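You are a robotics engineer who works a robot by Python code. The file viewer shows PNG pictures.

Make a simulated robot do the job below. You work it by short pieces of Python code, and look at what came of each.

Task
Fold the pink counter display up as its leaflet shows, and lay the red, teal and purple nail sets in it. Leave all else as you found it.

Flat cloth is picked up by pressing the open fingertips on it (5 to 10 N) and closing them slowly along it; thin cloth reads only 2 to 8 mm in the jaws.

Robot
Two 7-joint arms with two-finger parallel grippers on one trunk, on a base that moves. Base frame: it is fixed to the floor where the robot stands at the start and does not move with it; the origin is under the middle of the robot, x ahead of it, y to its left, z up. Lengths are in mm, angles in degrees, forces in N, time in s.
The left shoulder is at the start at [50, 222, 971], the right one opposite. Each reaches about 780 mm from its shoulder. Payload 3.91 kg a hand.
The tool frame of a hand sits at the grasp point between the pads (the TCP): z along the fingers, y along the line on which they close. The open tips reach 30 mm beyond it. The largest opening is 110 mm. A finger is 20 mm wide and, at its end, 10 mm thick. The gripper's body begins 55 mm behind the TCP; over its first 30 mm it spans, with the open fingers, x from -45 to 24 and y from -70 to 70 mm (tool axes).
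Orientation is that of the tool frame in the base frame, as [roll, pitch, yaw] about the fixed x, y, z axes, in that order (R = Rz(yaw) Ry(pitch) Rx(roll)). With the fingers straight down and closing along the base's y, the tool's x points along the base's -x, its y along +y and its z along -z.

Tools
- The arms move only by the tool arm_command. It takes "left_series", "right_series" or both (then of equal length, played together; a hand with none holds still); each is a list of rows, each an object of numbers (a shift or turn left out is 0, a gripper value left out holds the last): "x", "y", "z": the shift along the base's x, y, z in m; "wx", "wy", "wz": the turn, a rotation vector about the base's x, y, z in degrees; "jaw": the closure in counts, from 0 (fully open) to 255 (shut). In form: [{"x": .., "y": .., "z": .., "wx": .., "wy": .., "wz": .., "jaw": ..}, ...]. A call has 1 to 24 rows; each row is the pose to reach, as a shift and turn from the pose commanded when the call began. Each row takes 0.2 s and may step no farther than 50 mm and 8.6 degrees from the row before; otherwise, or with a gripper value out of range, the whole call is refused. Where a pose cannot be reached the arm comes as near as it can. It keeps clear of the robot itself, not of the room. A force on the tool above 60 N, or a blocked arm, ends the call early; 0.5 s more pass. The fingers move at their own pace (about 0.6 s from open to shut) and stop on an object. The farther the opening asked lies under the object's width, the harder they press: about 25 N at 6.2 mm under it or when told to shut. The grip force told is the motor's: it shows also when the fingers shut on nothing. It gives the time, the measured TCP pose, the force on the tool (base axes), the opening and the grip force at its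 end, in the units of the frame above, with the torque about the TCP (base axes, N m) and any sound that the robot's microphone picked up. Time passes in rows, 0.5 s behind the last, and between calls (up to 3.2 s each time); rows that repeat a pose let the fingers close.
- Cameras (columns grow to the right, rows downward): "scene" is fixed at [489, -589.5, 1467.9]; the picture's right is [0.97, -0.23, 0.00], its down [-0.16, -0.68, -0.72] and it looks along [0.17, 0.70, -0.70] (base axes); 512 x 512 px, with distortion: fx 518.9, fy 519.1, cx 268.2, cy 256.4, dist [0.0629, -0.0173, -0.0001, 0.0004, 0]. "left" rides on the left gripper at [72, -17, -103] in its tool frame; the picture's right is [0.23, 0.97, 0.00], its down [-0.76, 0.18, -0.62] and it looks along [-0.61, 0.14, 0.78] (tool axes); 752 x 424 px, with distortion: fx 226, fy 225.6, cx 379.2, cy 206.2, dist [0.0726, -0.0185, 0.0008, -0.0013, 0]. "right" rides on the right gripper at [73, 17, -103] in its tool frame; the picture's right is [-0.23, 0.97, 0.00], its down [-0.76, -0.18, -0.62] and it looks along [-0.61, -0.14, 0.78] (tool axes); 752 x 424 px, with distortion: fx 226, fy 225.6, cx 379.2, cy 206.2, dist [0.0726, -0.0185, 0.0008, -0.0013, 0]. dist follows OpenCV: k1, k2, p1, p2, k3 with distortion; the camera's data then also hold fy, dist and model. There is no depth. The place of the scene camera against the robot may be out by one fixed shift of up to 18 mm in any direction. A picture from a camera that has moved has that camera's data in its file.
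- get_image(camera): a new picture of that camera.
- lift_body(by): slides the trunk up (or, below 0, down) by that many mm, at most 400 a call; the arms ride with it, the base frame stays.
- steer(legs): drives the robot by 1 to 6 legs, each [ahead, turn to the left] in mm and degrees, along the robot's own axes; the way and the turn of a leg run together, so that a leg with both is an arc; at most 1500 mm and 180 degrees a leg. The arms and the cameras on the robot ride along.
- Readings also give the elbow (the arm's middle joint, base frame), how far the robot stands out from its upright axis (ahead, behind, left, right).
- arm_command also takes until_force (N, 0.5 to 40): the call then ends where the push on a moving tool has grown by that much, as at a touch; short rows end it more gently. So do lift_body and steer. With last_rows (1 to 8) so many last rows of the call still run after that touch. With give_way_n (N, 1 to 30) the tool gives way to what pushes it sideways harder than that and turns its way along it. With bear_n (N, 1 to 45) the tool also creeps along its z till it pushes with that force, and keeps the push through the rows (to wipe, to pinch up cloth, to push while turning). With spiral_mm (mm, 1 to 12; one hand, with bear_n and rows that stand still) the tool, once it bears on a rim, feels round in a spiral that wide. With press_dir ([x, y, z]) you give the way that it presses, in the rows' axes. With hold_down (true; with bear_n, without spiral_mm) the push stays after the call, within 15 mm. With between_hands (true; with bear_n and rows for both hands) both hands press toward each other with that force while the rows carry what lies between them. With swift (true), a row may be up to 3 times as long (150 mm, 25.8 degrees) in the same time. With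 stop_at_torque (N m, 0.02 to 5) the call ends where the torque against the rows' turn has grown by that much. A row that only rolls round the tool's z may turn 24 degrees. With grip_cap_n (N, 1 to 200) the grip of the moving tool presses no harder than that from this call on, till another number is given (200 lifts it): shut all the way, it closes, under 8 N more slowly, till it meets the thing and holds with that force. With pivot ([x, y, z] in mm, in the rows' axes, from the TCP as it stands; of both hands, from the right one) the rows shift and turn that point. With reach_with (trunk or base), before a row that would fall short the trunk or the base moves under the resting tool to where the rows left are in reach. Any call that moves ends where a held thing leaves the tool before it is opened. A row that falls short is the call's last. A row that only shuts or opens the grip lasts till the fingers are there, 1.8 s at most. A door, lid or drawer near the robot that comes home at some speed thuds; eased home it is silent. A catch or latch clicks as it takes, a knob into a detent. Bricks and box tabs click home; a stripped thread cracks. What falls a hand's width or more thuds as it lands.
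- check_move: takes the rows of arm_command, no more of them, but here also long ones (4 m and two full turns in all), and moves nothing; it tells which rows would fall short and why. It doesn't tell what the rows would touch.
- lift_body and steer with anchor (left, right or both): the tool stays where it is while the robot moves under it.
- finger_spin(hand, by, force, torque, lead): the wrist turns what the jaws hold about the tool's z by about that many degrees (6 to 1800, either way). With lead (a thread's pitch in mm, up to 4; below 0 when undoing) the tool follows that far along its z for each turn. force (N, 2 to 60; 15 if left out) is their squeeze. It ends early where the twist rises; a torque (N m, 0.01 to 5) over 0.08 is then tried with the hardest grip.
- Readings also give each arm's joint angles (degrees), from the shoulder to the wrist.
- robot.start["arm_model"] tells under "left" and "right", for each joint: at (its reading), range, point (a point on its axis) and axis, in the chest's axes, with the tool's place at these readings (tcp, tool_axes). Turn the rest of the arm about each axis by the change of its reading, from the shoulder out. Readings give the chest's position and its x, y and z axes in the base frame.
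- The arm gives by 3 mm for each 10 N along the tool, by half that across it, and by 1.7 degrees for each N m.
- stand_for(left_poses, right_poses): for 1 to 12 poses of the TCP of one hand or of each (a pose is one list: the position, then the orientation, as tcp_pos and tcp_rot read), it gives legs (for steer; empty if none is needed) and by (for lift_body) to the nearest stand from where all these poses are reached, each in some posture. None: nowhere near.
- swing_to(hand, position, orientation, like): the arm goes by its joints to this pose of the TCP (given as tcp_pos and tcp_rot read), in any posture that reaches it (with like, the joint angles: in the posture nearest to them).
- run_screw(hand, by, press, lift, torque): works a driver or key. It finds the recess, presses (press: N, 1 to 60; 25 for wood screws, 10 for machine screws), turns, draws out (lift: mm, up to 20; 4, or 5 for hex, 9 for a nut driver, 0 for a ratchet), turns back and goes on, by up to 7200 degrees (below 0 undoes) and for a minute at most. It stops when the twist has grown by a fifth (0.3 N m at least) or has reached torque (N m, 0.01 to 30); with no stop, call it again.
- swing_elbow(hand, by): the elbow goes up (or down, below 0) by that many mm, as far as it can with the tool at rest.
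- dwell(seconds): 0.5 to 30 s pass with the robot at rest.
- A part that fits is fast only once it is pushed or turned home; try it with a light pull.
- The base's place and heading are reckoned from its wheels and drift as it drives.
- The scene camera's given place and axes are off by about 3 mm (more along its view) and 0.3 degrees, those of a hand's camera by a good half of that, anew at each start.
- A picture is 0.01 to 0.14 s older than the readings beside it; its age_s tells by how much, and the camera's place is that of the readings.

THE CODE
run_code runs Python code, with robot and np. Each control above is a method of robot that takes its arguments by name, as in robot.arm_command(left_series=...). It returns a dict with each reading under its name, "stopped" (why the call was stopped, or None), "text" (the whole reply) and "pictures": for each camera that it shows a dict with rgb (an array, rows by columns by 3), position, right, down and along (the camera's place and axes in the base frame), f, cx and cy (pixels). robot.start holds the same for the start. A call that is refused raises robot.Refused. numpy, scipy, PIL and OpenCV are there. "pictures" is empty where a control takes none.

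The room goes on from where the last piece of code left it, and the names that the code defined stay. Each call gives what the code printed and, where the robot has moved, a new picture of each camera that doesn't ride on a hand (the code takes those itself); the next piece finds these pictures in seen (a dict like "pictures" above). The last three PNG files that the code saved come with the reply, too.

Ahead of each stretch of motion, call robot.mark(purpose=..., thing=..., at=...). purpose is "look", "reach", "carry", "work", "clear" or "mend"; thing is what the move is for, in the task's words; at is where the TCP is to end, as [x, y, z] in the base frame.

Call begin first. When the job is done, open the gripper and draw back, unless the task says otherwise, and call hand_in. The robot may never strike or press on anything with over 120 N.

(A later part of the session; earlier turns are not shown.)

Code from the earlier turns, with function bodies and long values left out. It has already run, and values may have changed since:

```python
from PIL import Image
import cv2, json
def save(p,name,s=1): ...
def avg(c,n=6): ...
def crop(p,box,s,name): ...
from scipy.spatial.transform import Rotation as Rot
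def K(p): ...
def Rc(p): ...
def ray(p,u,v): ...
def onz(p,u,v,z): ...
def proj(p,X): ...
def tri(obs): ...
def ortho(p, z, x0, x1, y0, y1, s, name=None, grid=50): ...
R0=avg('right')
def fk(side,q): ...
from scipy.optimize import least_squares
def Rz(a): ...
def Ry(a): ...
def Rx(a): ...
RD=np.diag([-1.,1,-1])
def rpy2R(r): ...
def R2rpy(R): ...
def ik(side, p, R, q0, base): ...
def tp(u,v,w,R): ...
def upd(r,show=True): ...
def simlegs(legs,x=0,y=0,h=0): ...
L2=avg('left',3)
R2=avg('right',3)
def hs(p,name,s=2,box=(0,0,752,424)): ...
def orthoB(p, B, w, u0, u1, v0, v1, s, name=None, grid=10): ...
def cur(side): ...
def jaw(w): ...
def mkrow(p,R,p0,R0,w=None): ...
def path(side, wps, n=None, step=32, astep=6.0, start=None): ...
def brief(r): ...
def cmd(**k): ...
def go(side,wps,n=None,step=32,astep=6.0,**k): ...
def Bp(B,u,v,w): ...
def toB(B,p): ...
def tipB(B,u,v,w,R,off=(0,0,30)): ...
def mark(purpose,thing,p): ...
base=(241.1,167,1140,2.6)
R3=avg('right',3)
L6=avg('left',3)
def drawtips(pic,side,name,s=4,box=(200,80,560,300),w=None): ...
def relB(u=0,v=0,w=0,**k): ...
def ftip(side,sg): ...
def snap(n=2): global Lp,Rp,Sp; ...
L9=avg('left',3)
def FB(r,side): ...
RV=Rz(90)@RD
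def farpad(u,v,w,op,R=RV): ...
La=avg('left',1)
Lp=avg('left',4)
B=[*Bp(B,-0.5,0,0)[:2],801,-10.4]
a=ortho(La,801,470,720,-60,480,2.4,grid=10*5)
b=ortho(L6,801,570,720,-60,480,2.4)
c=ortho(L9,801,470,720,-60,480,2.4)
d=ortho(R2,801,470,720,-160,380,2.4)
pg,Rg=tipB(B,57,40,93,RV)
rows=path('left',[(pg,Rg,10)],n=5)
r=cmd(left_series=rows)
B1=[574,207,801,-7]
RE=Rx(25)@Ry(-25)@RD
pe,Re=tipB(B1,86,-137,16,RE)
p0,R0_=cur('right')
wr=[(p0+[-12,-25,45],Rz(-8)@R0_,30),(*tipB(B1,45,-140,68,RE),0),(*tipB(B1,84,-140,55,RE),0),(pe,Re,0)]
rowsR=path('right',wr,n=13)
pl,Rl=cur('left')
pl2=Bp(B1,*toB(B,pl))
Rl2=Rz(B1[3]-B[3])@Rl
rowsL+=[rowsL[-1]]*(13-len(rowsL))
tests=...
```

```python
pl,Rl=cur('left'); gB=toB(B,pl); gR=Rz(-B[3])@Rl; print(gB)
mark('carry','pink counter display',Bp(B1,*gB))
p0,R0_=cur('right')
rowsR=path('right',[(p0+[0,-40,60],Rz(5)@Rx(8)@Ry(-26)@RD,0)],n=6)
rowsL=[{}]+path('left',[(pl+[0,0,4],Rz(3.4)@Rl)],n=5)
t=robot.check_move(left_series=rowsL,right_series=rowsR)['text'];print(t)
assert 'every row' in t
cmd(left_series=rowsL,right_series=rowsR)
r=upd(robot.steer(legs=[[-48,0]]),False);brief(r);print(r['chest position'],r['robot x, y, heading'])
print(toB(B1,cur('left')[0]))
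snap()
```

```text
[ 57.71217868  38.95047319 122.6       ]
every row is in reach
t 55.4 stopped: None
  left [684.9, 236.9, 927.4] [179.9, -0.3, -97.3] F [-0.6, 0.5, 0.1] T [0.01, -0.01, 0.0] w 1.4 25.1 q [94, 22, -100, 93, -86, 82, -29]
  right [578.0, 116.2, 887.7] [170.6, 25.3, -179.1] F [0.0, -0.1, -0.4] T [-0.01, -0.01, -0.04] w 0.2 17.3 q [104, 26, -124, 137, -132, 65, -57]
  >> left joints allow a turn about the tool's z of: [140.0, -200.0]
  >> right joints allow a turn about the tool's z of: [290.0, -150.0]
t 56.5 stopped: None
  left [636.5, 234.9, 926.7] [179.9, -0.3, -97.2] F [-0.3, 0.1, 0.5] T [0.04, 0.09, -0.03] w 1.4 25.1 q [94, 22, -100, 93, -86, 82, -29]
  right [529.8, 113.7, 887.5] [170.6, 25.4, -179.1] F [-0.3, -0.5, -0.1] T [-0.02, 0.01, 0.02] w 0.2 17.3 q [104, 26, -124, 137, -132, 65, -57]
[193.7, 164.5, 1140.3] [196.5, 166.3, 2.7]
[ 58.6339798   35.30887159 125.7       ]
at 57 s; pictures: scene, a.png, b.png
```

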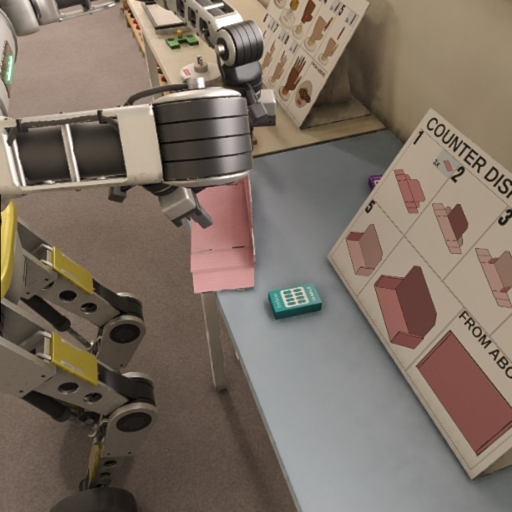

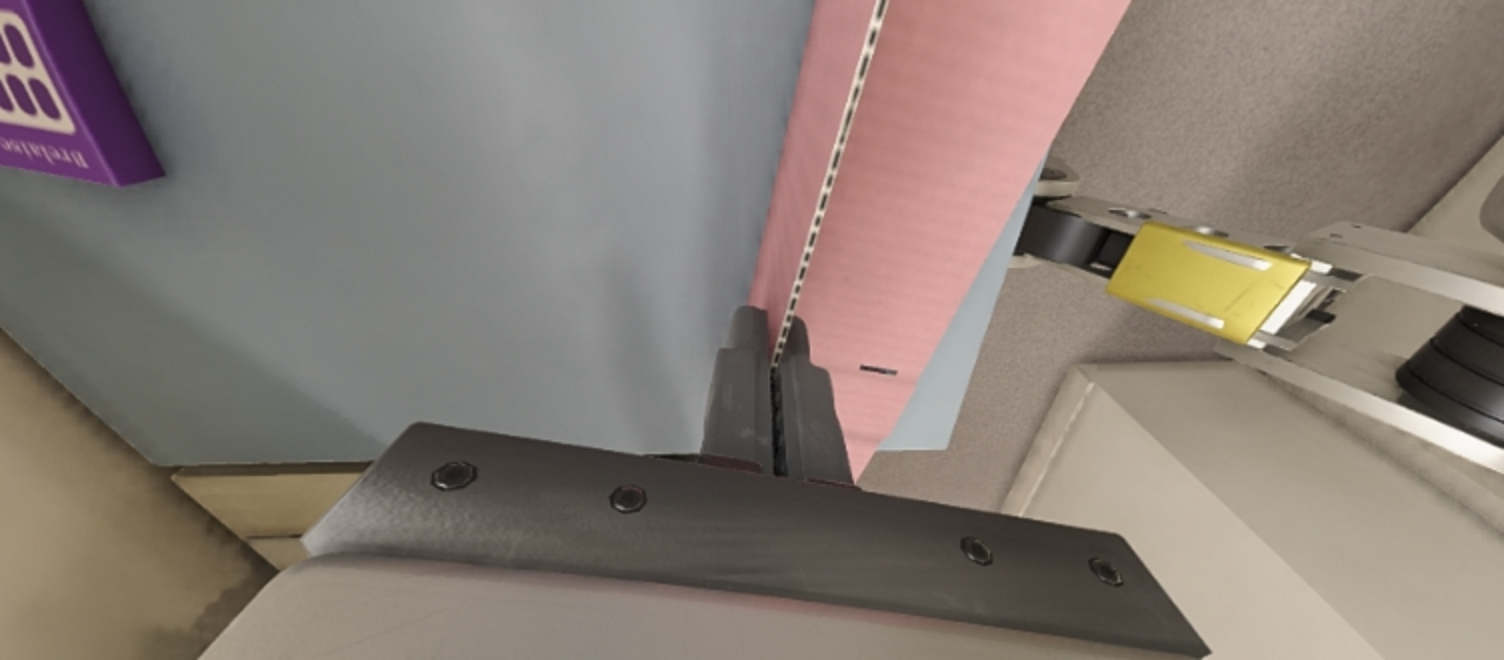

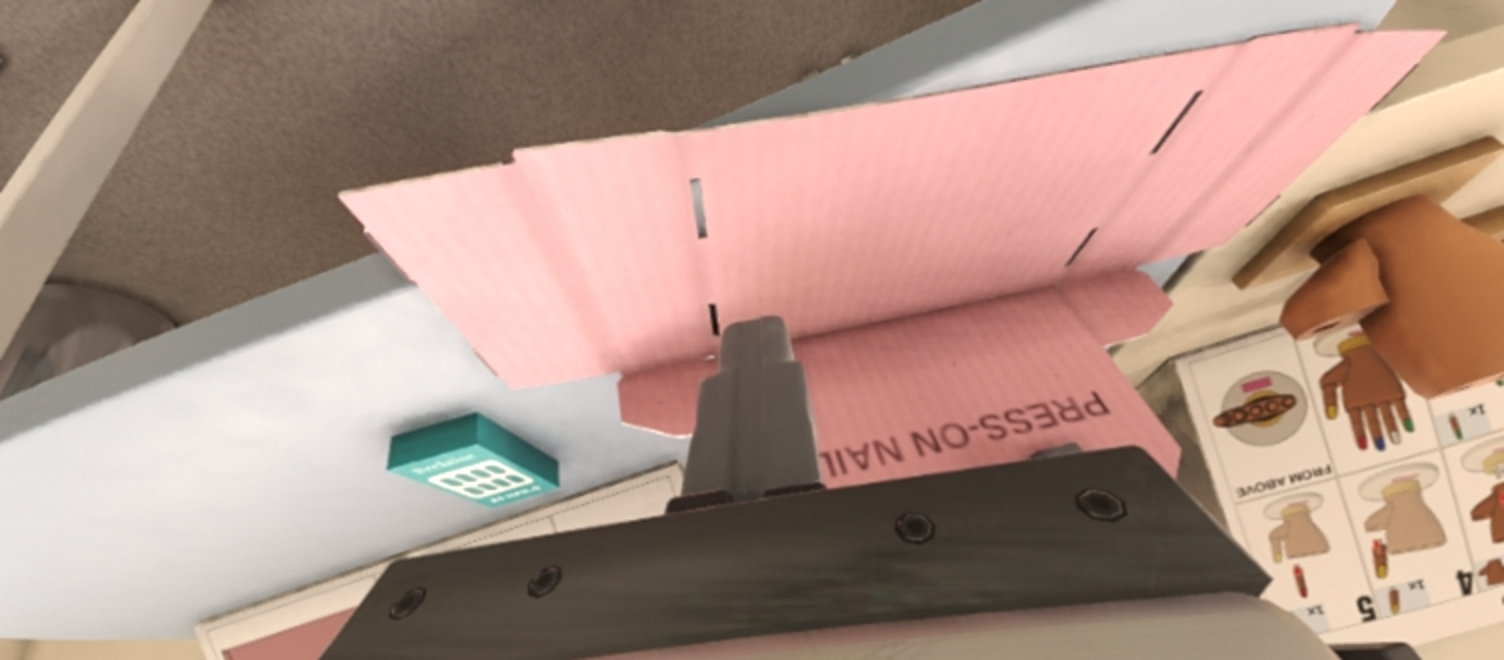

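```python
Rq=Rp
def corr(p,x):
    p=dict(p); Rm=Rc(p).T; p['position']=np.array(p['position'])+Rm@x[:3]
    Rn=Rm@Rot.from_rotvec(x[3:6],degrees=True).as_matrix(); p['right'],p['down'],p['along']=Rn.T; return p
sl=[(-41,-96.7),(-17.5,-96.7),(17.5,-96.7),(41,-96.7),(-41,96.7),(-17.5,96.7),(17.5,96.7),(41,96.7)]
o3=[(465,231),(519,277),(574,327),(596,348),(1267,103),(1178,174),(1090,247),(1053,277)]
oL=[(729,94),(712,136),(685,188),(674,217)]
pR0=np.array(robot.start['right_tcp_pos']);RR0=rpy2R(robot.start['right_tcp_rot'])
def res(x):
    Bx=[x[6],x[7],801,x[8]]; e=[]
    e+=list((proj(corr(R3,x),[Bp(Bx,u,v,2) for u,v in sl])-(np.array(o3)/2-.5)).ravel())
    e+=list((proj(corr(R2,x),[Bp(Bx,u,v,2) for u,v in [(-51.5,-198.5),(51.5,-198.5),(-51.5,198.5)]])-(np.array([(629,127),(637,243),(1049,175)])/2-.5)).ravel())
    e+=list((proj(L2,[Bp(Bx,u,v,2) for u,v in sl[4:]])-(np.array(oL)/2-.5)).ravel()*.3)
    e+=list((proj(corr(R0,x),[pR0+RR0@t for t in [(10,55,30),(-10,55,30),(10,-55,30),(-10,-55,30)]])-(np.array([(937,282),(935,338),(585,357),(611,397)])/2-.5)).ravel())
    return np.r_[e,x[:3]/2,x[3:6]/.25]
s=least_squares(res,np.r_[np.zeros(6),649.5,221.7,-16.2]);print(s.x.round(2),s.fun.round(1))
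CR=s.x[:6].copy()
r=cmd(left_series=[dict(z=-.002),dict(z=-.0035),dict(z=-.0035)],bear_n=5,hold_down=True)
def Bfromleft():
    p,R=cur('left'); M=R@gR.T; y=np.degrees(np.arctan2(M[1,0],M[0,0])); c=p-Rz(y)@gB; return [c[0],c[1],801,y]
B=Bfromleft();print(B)
Rp=corr(avg('right',3),CR); orthoB(Rp,B,2,-80,80,-240,220,3.2,'c.png');
```

```text
[-1.7300e+00 -2.2600e+00  9.0000e-01  3.0000e-01  4.7000e-01  1.6000e-01
  6.4840e+02  2.2293e+02 -1.6550e+01] [-0.5 -0.1 -0.1  1.8 -1.4  0.7 -0.2  1.3  0.6  0.8  0.9  1.2  1.3 -0.2
 -0.4  1.1 -0.3 -0.8 -0.1  0.5  1.5  0.   0.4  0.4 -0.   0.2  0.3  0.1
 -0.2  0.1 -2.8 -2.9 -2.1 -1.6  2.1 -3.   2.1  0.8 -0.9 -1.1  0.4  1.2
  1.9  0.6]
t 57.3 stopped: None
  left [637.1, 236.5, 924.7] [179.9, -0.3, -97.3] F [-0.4, 1.4, 9.2] T [0.07, 0.11, 0.03] w 1.4 24.9 q [94, 22, -100, 93, -87, 81, -29]
  right [529.4, 113.7, 887.6] [170.6, 25.4, -179.1] F [-0.2, 0.3, -0.5] T [0.01, 0.03, -0.02] w 0.2 17.0 q [104, 26, -124, 136, -132, 65, -57]
  >> left_still pressing with: 5
  >> left joints allow a turn about the tool's z of: [140.0, -200.0]
[np.float64(575.127296927215), np.float64(204.76328620153657), 801, np.float64(-6.898424348442151)]
at 57 s; pictures: scene, c.png
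```

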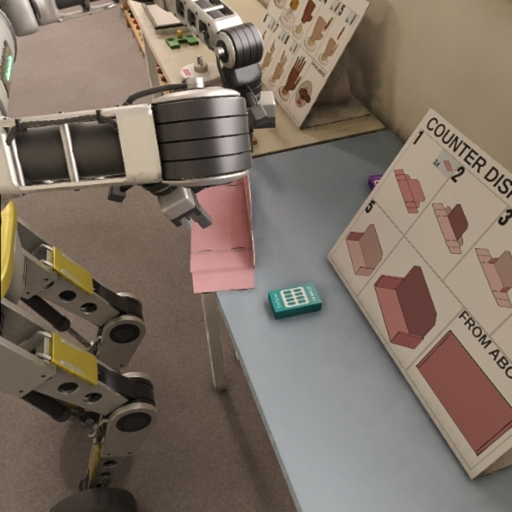

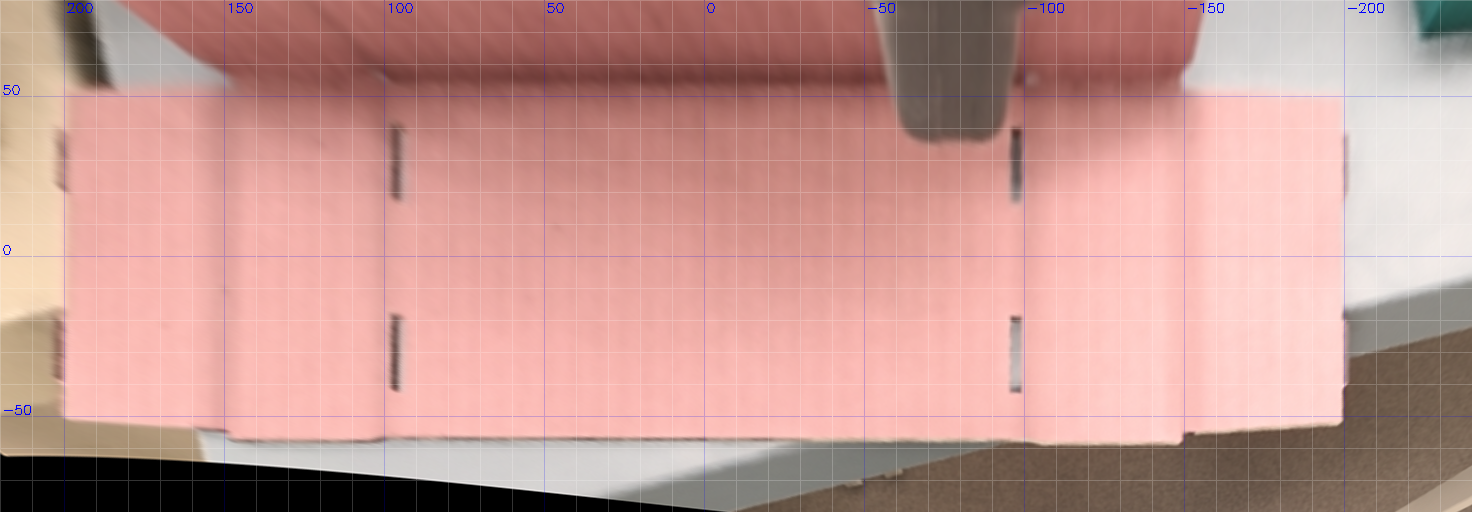

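```python
def snap(n=2):
    global Lp,Rp,Sp
    Lp=avg('left',n);Rp=corr(avg('right',n),CR);Sp=avg('scene',n); hs(Lp,'a.png',2,(0,0,752,300));hs(Rp,'b.png',2,(0,0,752,300))
def chk(**k):
    t=robot.check_move(**k)['text']
    if 'every row' not in t: print(t); raise Exception('reach')
B=[574.5,204.3,801,-7.0]
E=lambda lean,pit: Rx(lean)@Ry(-pit)@RD
w1=[tipB(B,45,-140,58,E(18,12)),tipB(B,80,-142,50,E(18,8)),tipB(B,81,-138,16,E(18,8))]
w2=[tipB(B,56-36*np.sin(np.radians(a)),-99-36*np.cos(np.radians(a)),16,E(18,pt)) for a,pt in [(0,10),(35,14),(70,19),(105,23),(137,25)]]
chk(right_series=path('right',w1+w2,n=24))
mark('reach','right ear of the pink counter display',w1[-1][0])
go('right',w1,n=9)
mark('work','right ear of the pink counter display',w2[-1][0])
r=go('right',w2,n=10); print(FB(r,'right'),ftip('right',1))
snap()
```

```text
t 59.5 stopped: None
  left [637.3, 236.3, 924.7] [179.9, -0.3, -97.3] F [0.4, 1.5, 4.8] T [0.0, 0.11, -0.01] w 1.4 25.5 q [94, 22, -100, 93, -87, 81, -29]
  right [634.7, 48.4, 846.3] [161.7, 7.7, 170.4] F [0.8, -0.4, -0.5] T [0.0, -0.01, -0.01] w 0.2 17.9 q [99, 42, -125, 110, -99, 42, -99]
  >> left_still pressing with: 5
  >> right joints allow a turn about the tool's z of: [270.0, -70.0]
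t 61.8 stopped: None
  left [637.0, 236.2, 924.7] [179.8, -0.1, -97.4] F [0.7, 1.4, 5.0] T [0.01, 0.07, -0.07] w 1.4 25.2 q [94, 22, -100, 93, -87, 81, -29]
  right [583.0, 123.0, 842.2] [160.4, 23.3, 165.0] F [0.0, -0.3, -0.3] T [0.01, 0.0, -0.01] w 0.2 16.7 q [87, 32, -117, 124, -142, 62, -56]
  >> left_still pressing with: 5
  >> right joints allow a turn about the tool's z of: [280.0, -150.0]
[ 0.04 -0.3  -0.3 ] [ 30.8 -71.2  15.3]
at 62 s; pictures: scene, a.png, b.png
```

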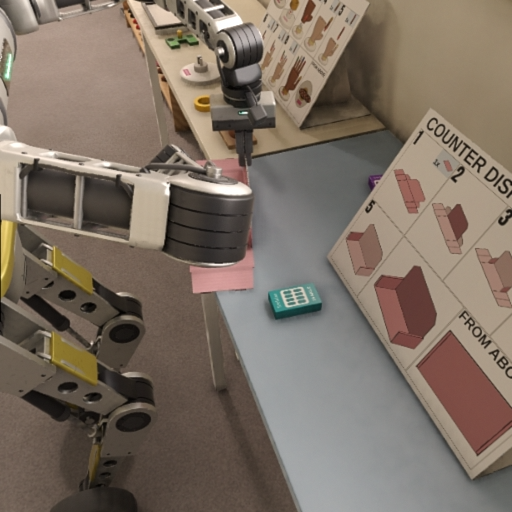

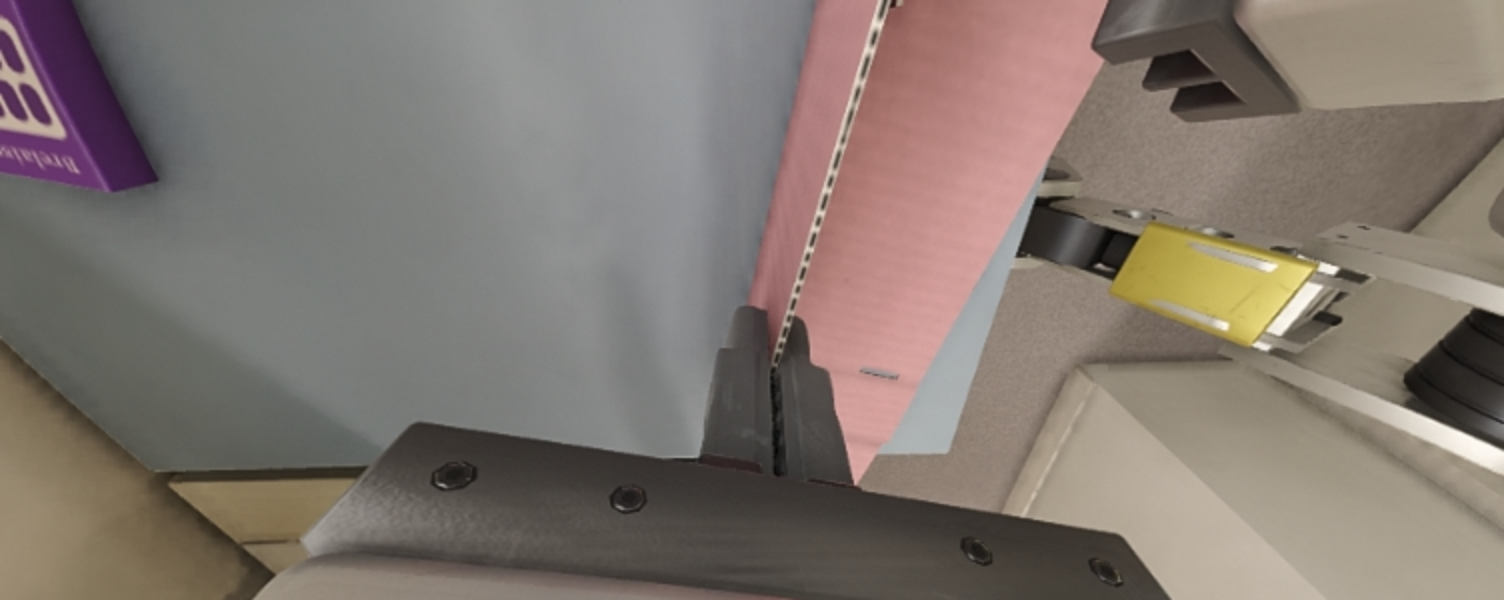

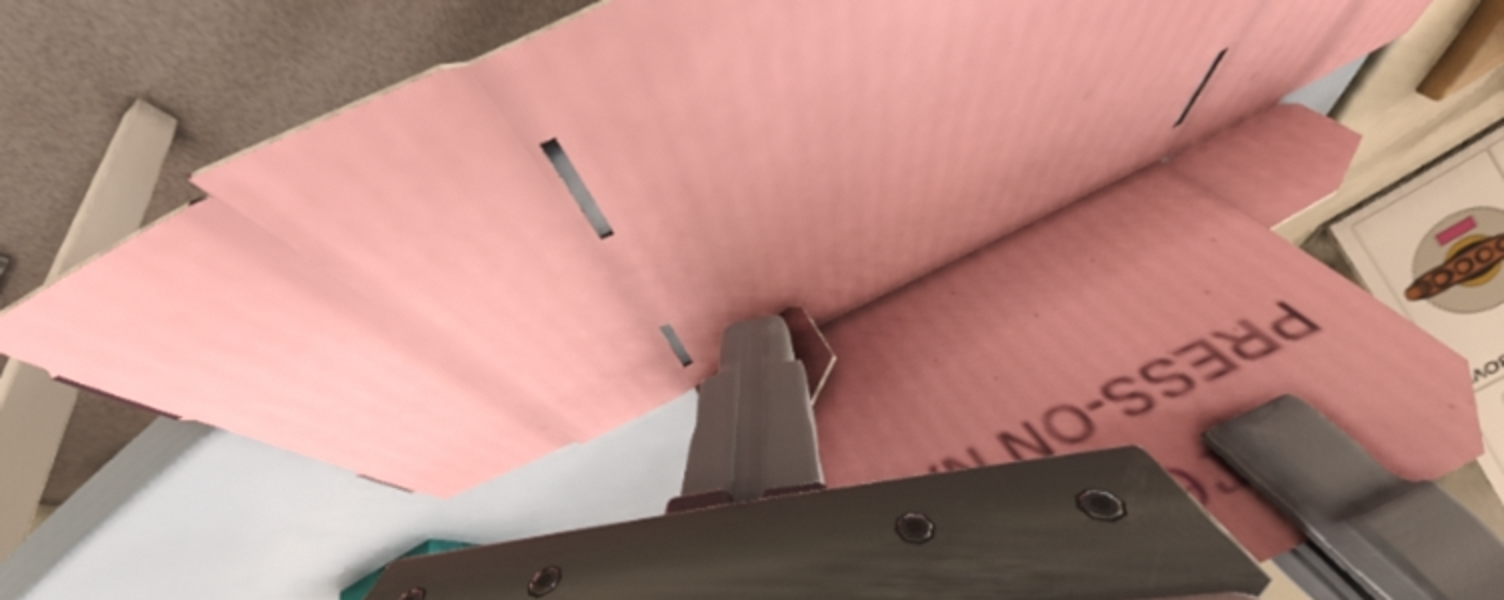

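```python
def model(h=90,eR=0,eL=0,wR=(0,0,0),wL=(0,0,0)):
    out={}; d=np.radians
    out['floor']=[(-56,-102,2),(56,-102,2),(56,102,2),(-56,102,2)]
    hd=np.array([np.cos(d(h)),0,np.sin(d(h))]); hn=np.array([-np.sin(d(h)),0,np.cos(d(h))]); o=np.array([56,0,2.]); V=np.array([0,1.,0])
    out['head']=[o+V*v+hd*s for v,s in[(-99,0),(-99,104),(-79,124),(79,124),(99,104),(99,0)]]
    for nm,sg,e,w in(('R',-1,eR,wR),('L',1,eL,wL)):
        ed=sg*V*np.cos(d(e))+hn*np.sin(d(e))
        out['ear'+nm]=[o+sg*99*V+ed*a+hd*b for a,b in[(0,1.5),(47,1.5),(51,5.5),(51,28),(26,42),(0,44)]]
        p=np.array([0,sg*102,2.]);a=0
        for k,(L,h0,h1) in enumerate([(45.5,57,57),(4.5,54,54),(45.5,54,51.5)]):
            a+=w[k]; q=p+L*np.array([0,sg*np.cos(d(a)),np.sin(d(a))]); U=np.array([1.,0,0])
            out['w%d'%k+nm]=[p-U*h0,p+U*h0,q+U*h1,q-U*h1]; p=q
        for s in(-1,1): out['slot%d'%s+nm]=[(s*17.5,sg*95,2),(s*41,sg*95,2),(s*41,sg*98.5,2),(s*17.5,sg*98.5,2)]
    return out
def overlay(pic,M,name,s=2,box=(0,0,752,300),Bx=None):
    Bx=B if Bx is None else Bx
    im=np.array(Image.fromarray(pic['rgb']).crop(box).resize(((box[2]-box[0])*s,(box[3]-box[1])*s),Image.BICUBIC))
    for k,v in M.items():
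        v=np.array(v,float); pts=np.vstack([np.linspace(v[i],v[(i+1)%len(v)],10) for i in range(len(v))])
        uv=proj(pic,[Bp(Bx,*q) for q in pts]); ok=uv[:,0]>-900; uv=((uv+.5-box[:2])*s).astype(np.int32)
        for i in range(len(uv)-1):
            if ok[i] and ok[i+1]: cv2.line(im,tuple(map(int,uv[i])),tuple(map(int,uv[i+1])),(0,200,0),1)
    Image.fromarray(im).save(name)
X=toB(B,onz(Rp,835/2,358/2,831));print('ear tip',X,np.degrees(np.arctan2(56-X[0],-99-X[1])))
overlay(Rp,model(eR=155),'c.png')
w=[tipB(B,-12,-78,20,E(20,20)),tipB(B,-35,-140,30,E(25,10))]
mark('reach','right side of the pink counter display',tipB(B,-42,-200,-14,E(35,0))[0])
chk(right_series=path('right',w,n=6))
r=go('right',w,n=6); snap()
```

```text
ear tip [ 33.45848102 -52.54744952  30.        ] 154.1146015289333
t 63.5 stopped: None
  left [637.0, 236.1, 924.7] [179.8, -0.1, -97.4] F [-0.3, -0.2, 5.2] T [0.05, 0.08, -0.04] w 1.4 25.3 q [94, 22, -100, 93, -87, 81, -29]
  right [514.9, 57.1, 858.2] [154.6, 9.5, 168.7] F [0.3, -0.6, -0.2] T [0.01, -0.01, 0.01] w 0.2 17.1 q [94, 55, -124, 138, -131, 46, -71]
  >> left_still pressing with: 5
  >> right joints allow a turn about the tool's z of: [320.0, -120.0]
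at 63 s; pictures: scene, c.png, a.png, b.png
```

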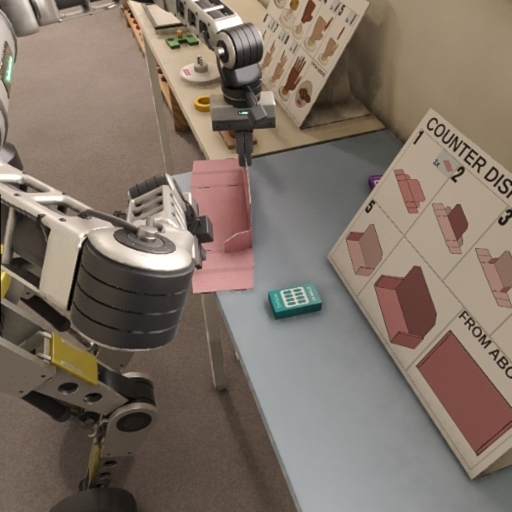

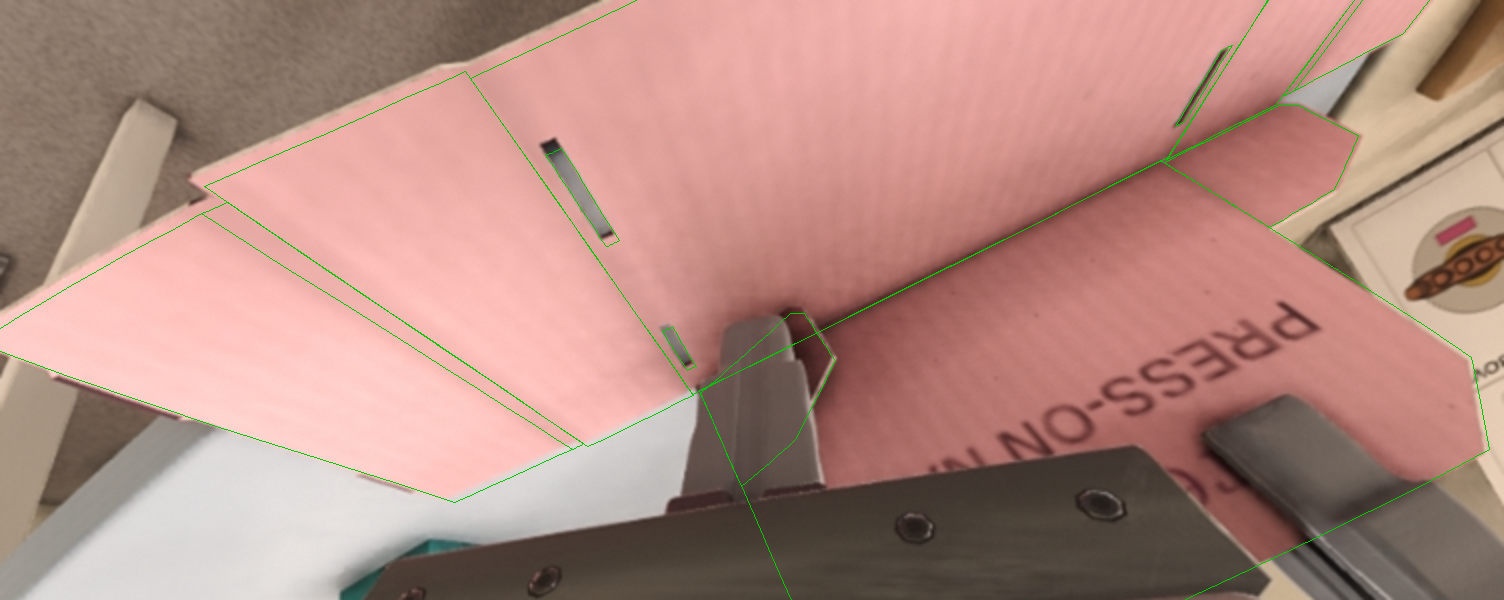

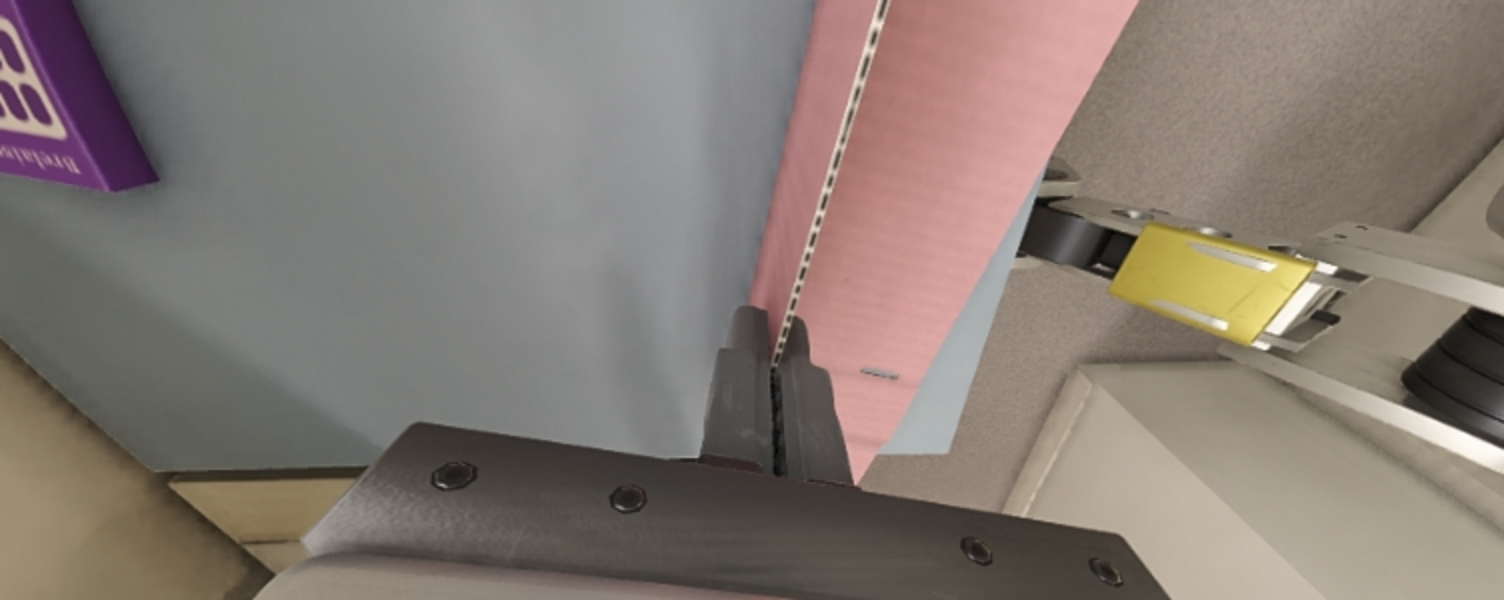

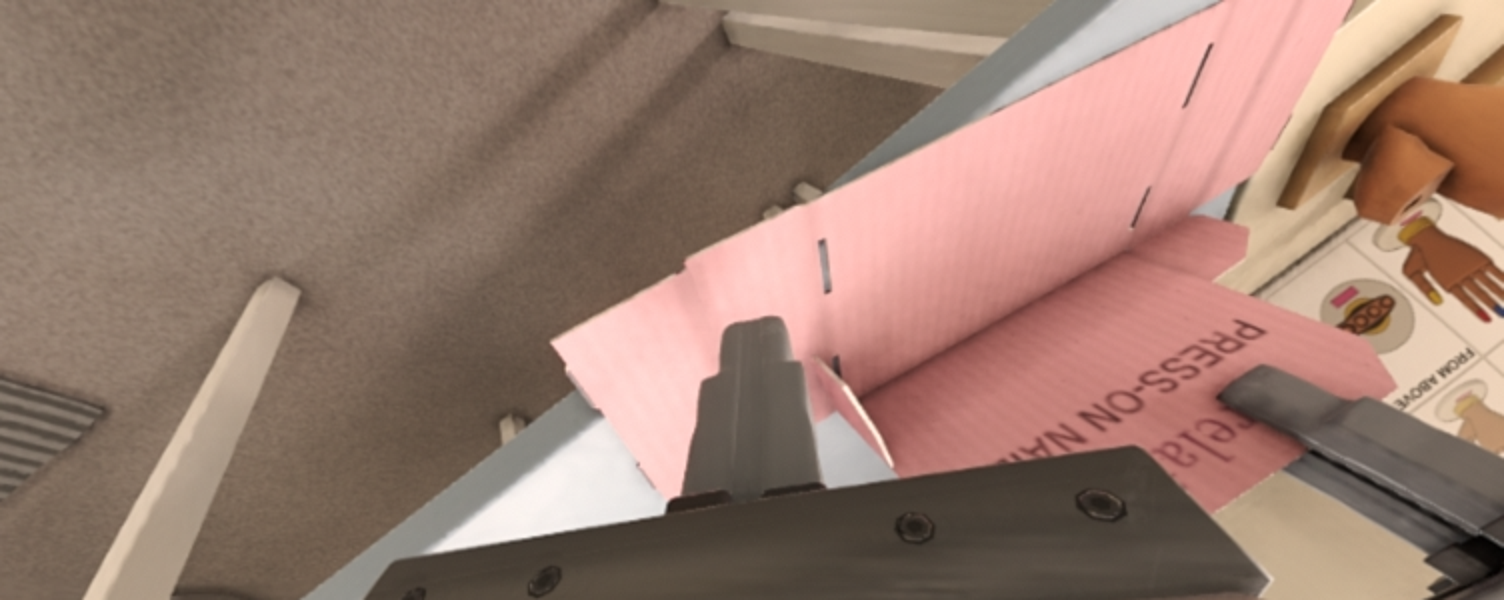

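```python
B=[*Bp(B,-1.5,0,0)[:2],801,-7.2]
Rp=corr(avg('right',4),CR)
M=model(eR=75); M['e2']=model(eR=90)['earR']
overlay(Rp,M,'a.png',7,(330,90,520,250))
crop(avg('scene',4),(180,150,280,300),8,'b.png')
X=toB(B,onz(Rp,843/2,386/2,831));print('ear tip',X,np.degrees(np.arctan2(56-X[0],-99-X[1])))
```

```text
ear tip [   7.2946865 -110.4745623   30.       ] 76.74333130024742
at 63 s; pictures: a.png, b.png
```

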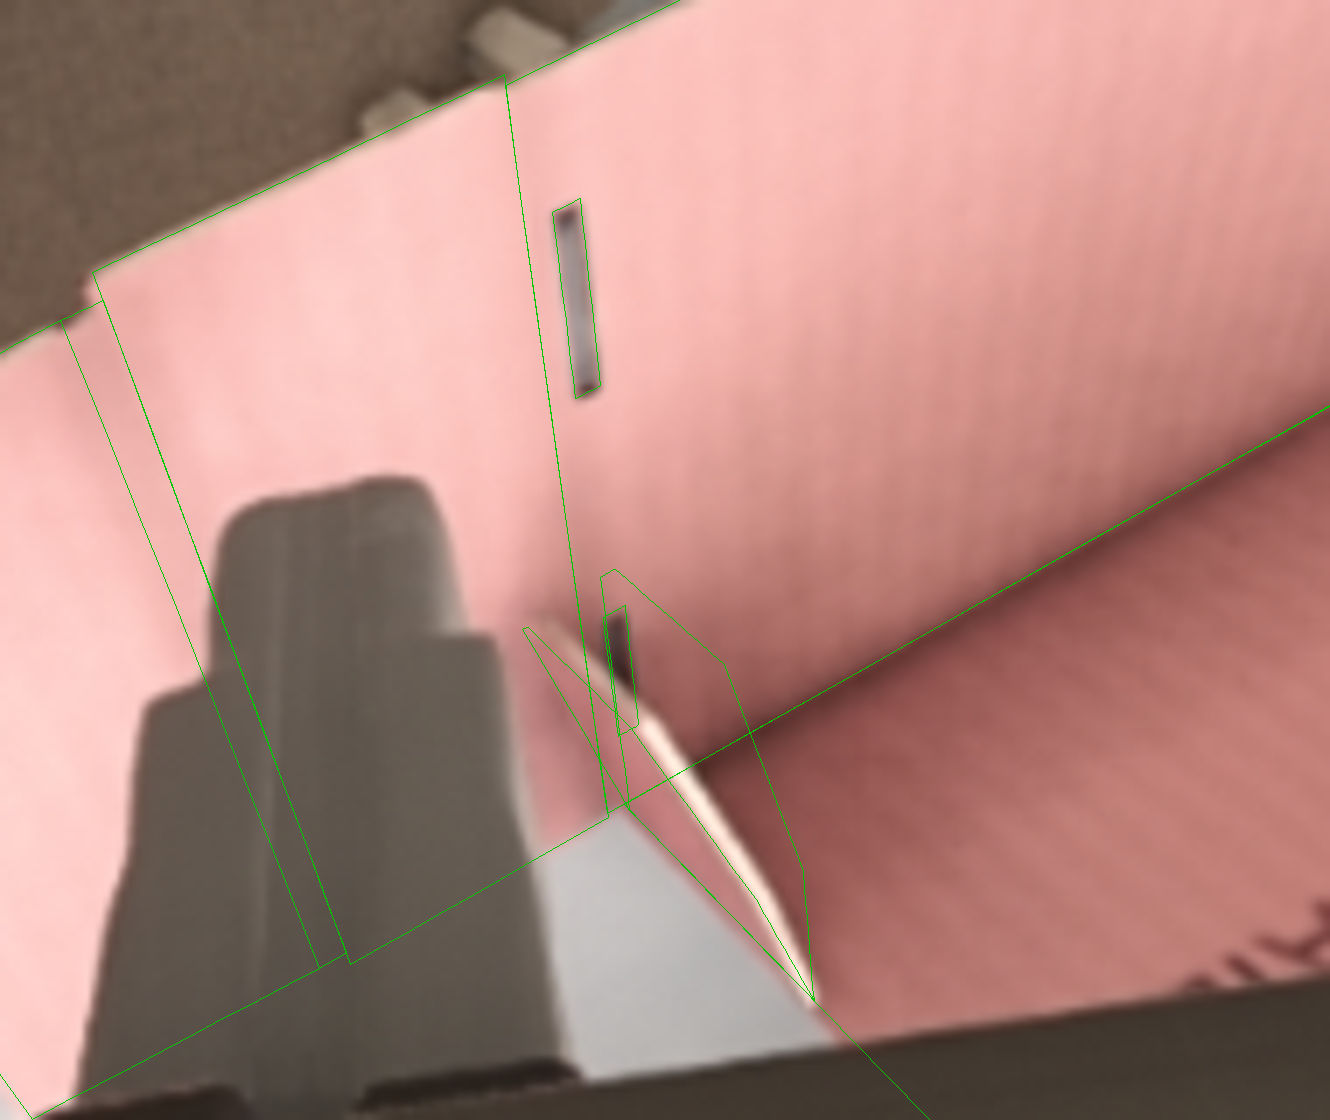

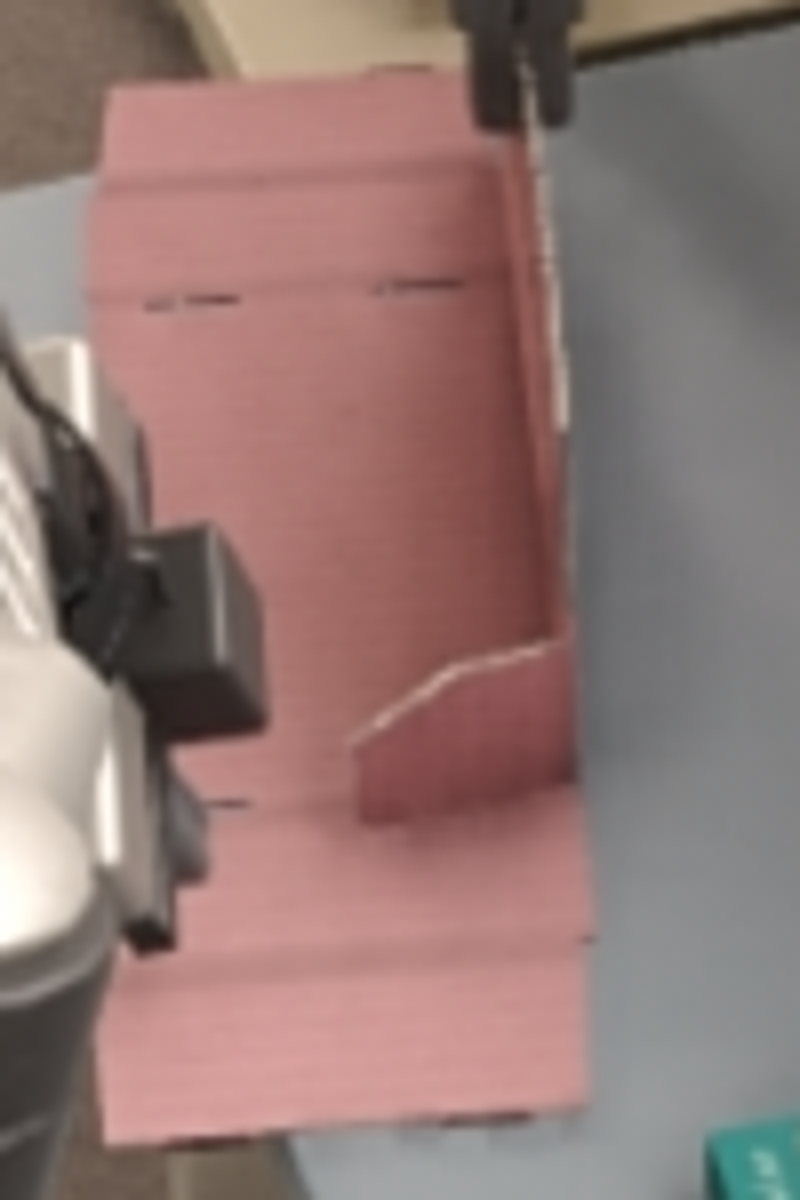

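```python
def lead(sg,u,vo,w,lean,op,pit=0):
    # outer tip corner of the leading (inner) finger at vo outward from the wall hinge
    p,R=tipB(B,u,sg*(102+vo),w,E(-sg*lean,pit),(0,-sg*(op/2+9),29)); return p,R,op
def hingerows(side,da,n):
    p0,R0=cur(side); c=Bp(B,56,0,2); ax=Rz(B[3])@[0,1,0]; rows=[]
    for s in (1-np.cos(np.pi*np.arange(1,n+1)/n))/2:
        Q=Rot.from_rotvec(-ax*da*s,degrees=True).as_matrix(); rows.append(mkrow(c+Q@(p0-c),Q@R0,p0,R0))
    return rows
w1=[lead(-1,-43,90,24,33,14),lead(-1,-43,106,4,35,28),lead(-1,-43,103,-12,35,30),lead(-1,-43,90,-15,35,30)]
w2=[lead(-1,-43,86,2,35,30),lead(-1,-42,80,24,35,30),lead(-1,-35,70,41,35,30),lead(-1,-18,50,58,35,30),lead(-1,-10,22,70,35,30)]
chk(right_series=path('right',w1+w2,n=24))
rowsR=path('right',w1,n=8); rowsL=hingerows('left',-8,8); chk(right_series=rowsR,left_series=rowsL)
mark('reach','right side of the pink counter display',w1[-1][0])
cmd(right_series=rowsR,left_series=rowsL)
Ra=corr(avg('right',1),CR);overlay(Ra,model(h=82,eR=77),'c.png')
mark('work','right side of the pink counter display',w2[-1][0])
r=go('right',w2,n=10);print(FB(r,'right'))
snap()
```

```text
t 65.5 stopped: None
  left [652.7, 233.3, 921.9] [171.9, -0.2, -97.0] F [0.4, 0.4, 4.4] T [0.04, 0.13, -0.03] w 1.4 24.9 q [92, 16, -99, 80, -80, 87, -38]
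  right [501.5, -17.0, 795.0] [145.2, -0.2, 172.7] F [-0.2, 0.2, 0.2] T [0.03, 0.0, 0.02] w 28.2 0.0 q [82, 73, -125, 124, -95, 26, -128]
  >> left joints allow a turn about the tool's z of: [130.0, -210.0]
  >> right joints allow a turn about the tool's z of: [300.0, -40.0]
t 67.9 stopped: None
  left [653.1, 233.7, 921.9] [171.9, -0.2, -97.2] F [0.7, 1.9, 4.2] T [-0.08, 0.06, -0.06] w 1.4 25.2 q [92, 16, -99, 80, -80, 87, -38]
  right [543.7, 48.1, 882.3] [145.0, -0.1, 173.3] F [-0.4, -0.6, 0.3] T [0.0, 0.0, 0.0] w 30.8 0.1 q [91, 64, -114, 127, -91, 38, -113]
  >> right joints allow a turn about the tool's z of: [280.0, -60.0]
[-0.32 -0.65  0.3 ]
at 68 s; pictures: scene, c.png, a.png, b.png
```

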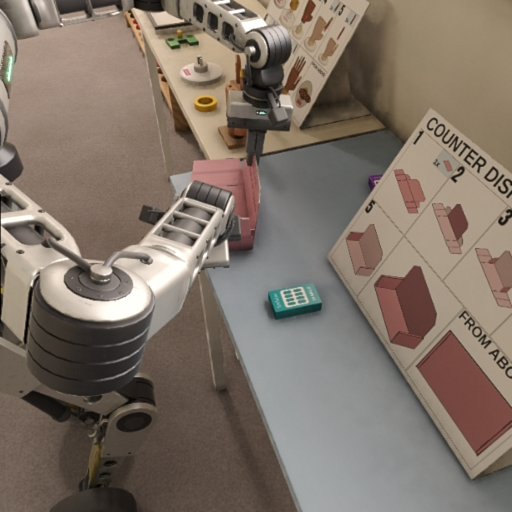

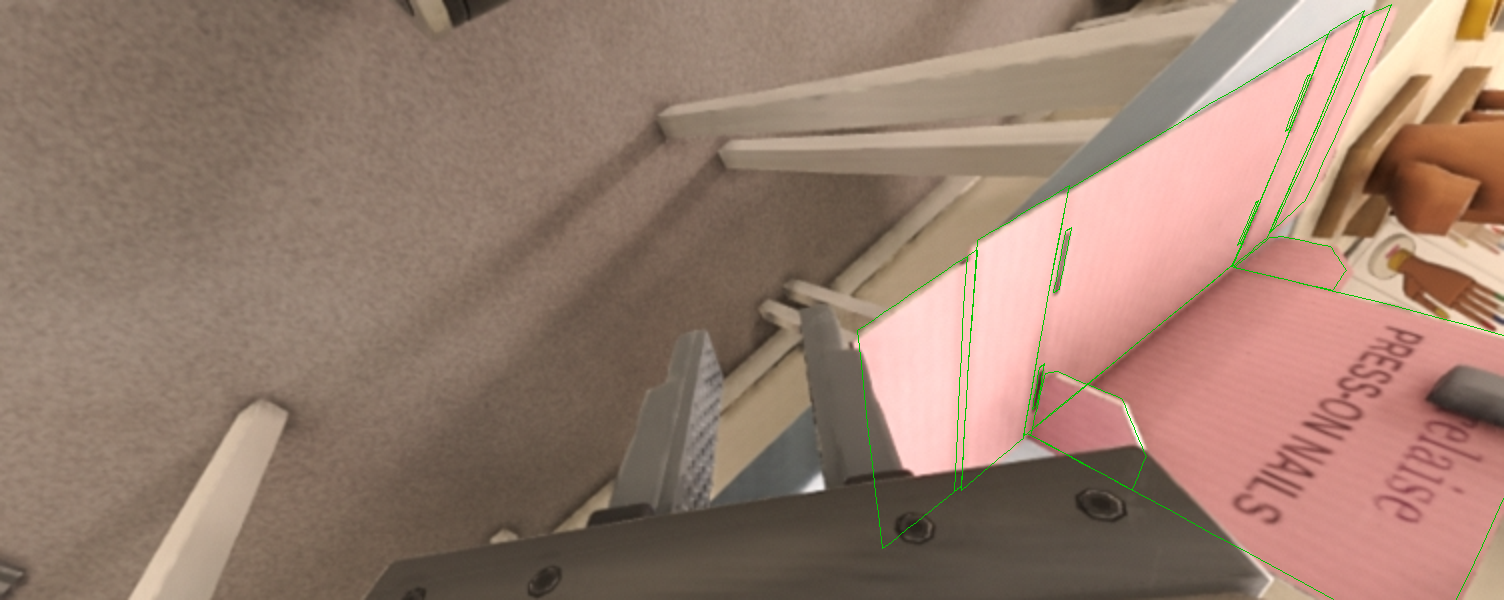

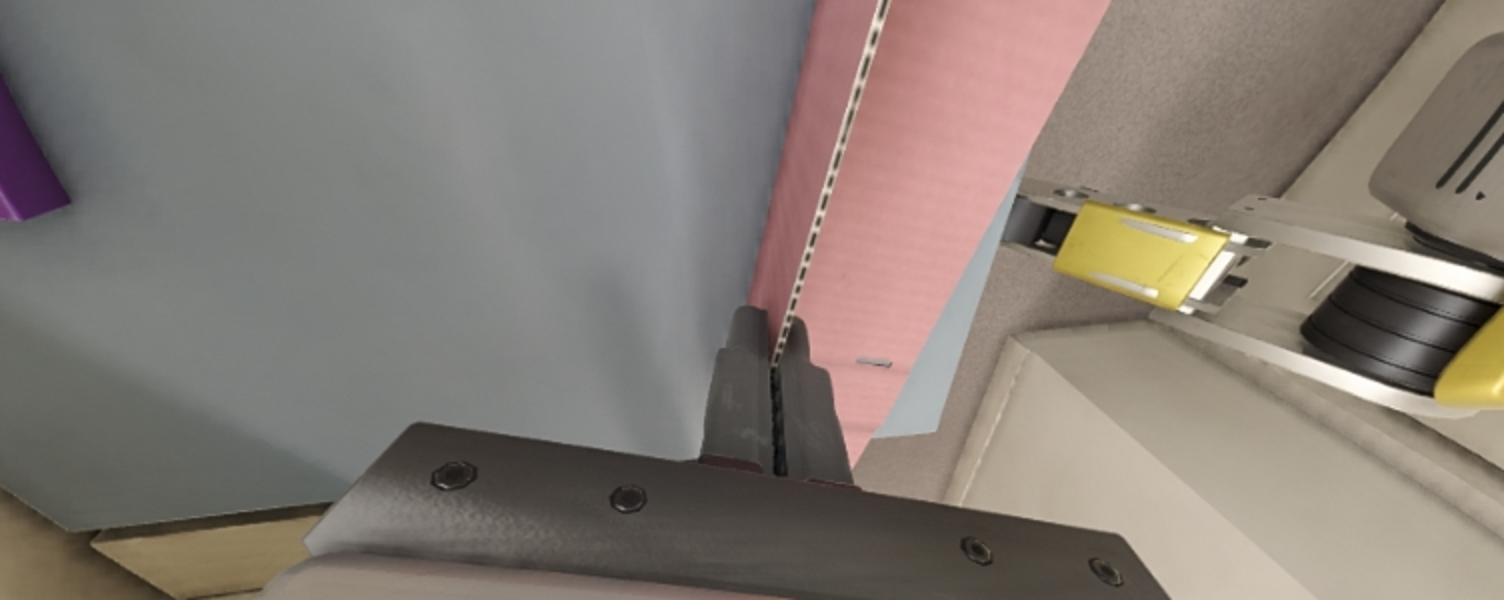

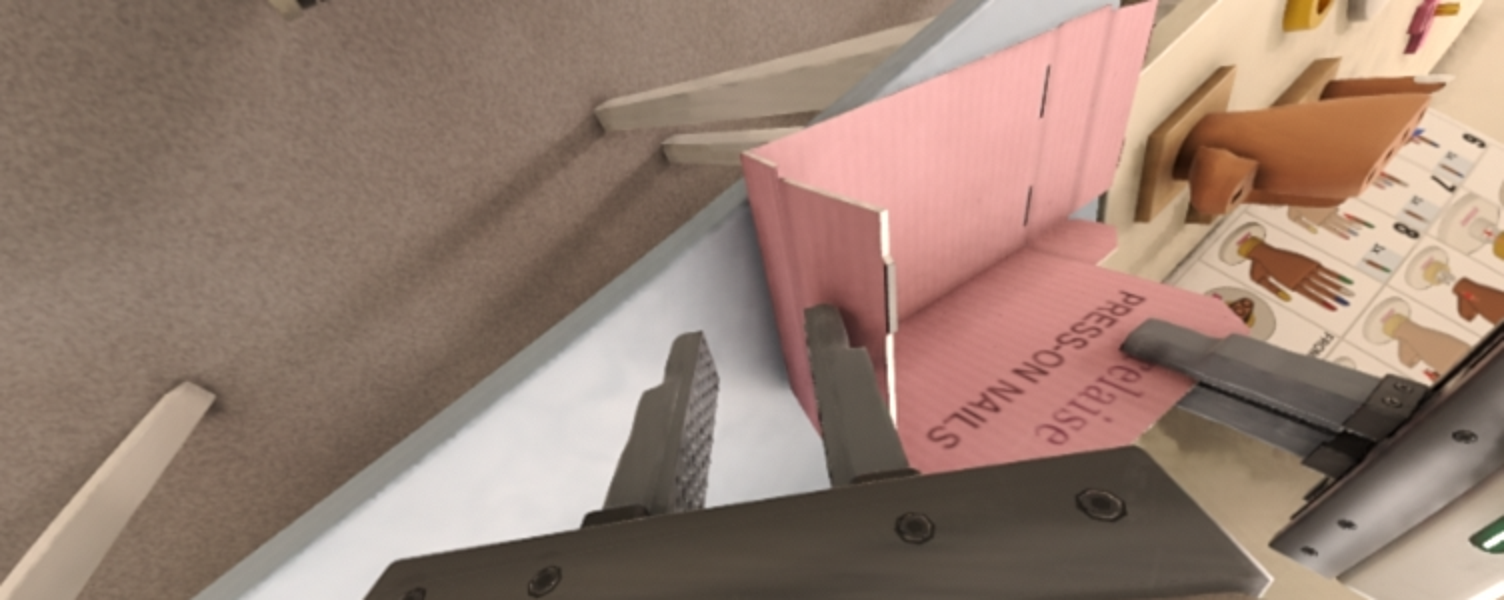

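```python
def onu(p,px,py,u):
    o,d=ray(p,px,py); o=toB(B,o); d=Rz(B[3]).T@d; return o+d*(u-o[0])/d[0]
def front(p,u,v0,v1,w0,w1,s,name):
    ws=np.arange(w1,w0,-1/s); vs=np.arange(v1,v0,-1/s); V,W=np.meshgrid(vs,ws)
    X=np.stack([np.full(V.size,u),V.ravel(),W.ravel()],1)@Rz(B[3]).T+np.array(B[:3]); uv=proj(p,X).astype(np.float32)
    im=cv2.remap(p['rgb'],uv[:,0].reshape(V.shape),uv[:,1].reshape(V.shape),cv2.INTER_CUBIC); ov=im.copy()
    for x in range(int(np.ceil(w0/10))*10,int(w1)+1,10):
        r=int(round((w1-x)*s)); cv2.line(ov,(0,r),(im.shape[1],r),(0,0,255) if x%50==0 else (255,255,255),1)
    for y in range(int(np.ceil(v0/10))*10,int(v1)+1,10):
        c=int(round((v1-y)*s)); cv2.line(ov,(c,0),(c,im.shape[0]),(0,0,255) if y%50==0 else (255,255,255),1)
    im=cv2.addWeighted(im,0.75,ov,0.25,0)
    for x in range(int(np.ceil(w0/50))*50,int(w1)+1,50): cv2.putText(im,str(x),(2,int((w1-x)*s)-2),0,0.45,(0,0,255),1)
    for y in range(int(np.ceil(v0/50))*50,int(v1)+1,50): cv2.putText(im,str(y),(int((v1-y)*s)+2,12),0,0.45,(0,0,255),1)
    Image.fromarray(im).save(name)
for px,u in [((743,153),-57),((778,166),-57),((783,179),-54),((882,211),-51.5)]: print(onu(Rp,px[0]/2-.5,px[1]/2-.5,u).round(1))
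front(Rp,-55,-170,-40,-10,110,6,'c.png'); crop(Sp,(180,150,280,300),6,'b.png')
```

```text
[ -57.  -112.9   21.4]
[ -57.  -124.9   56.9]
[ -54.  -125.4   58.9]
[ -51.5 -133.   101.7]
at 68 s; pictures: c.png, b.png
```

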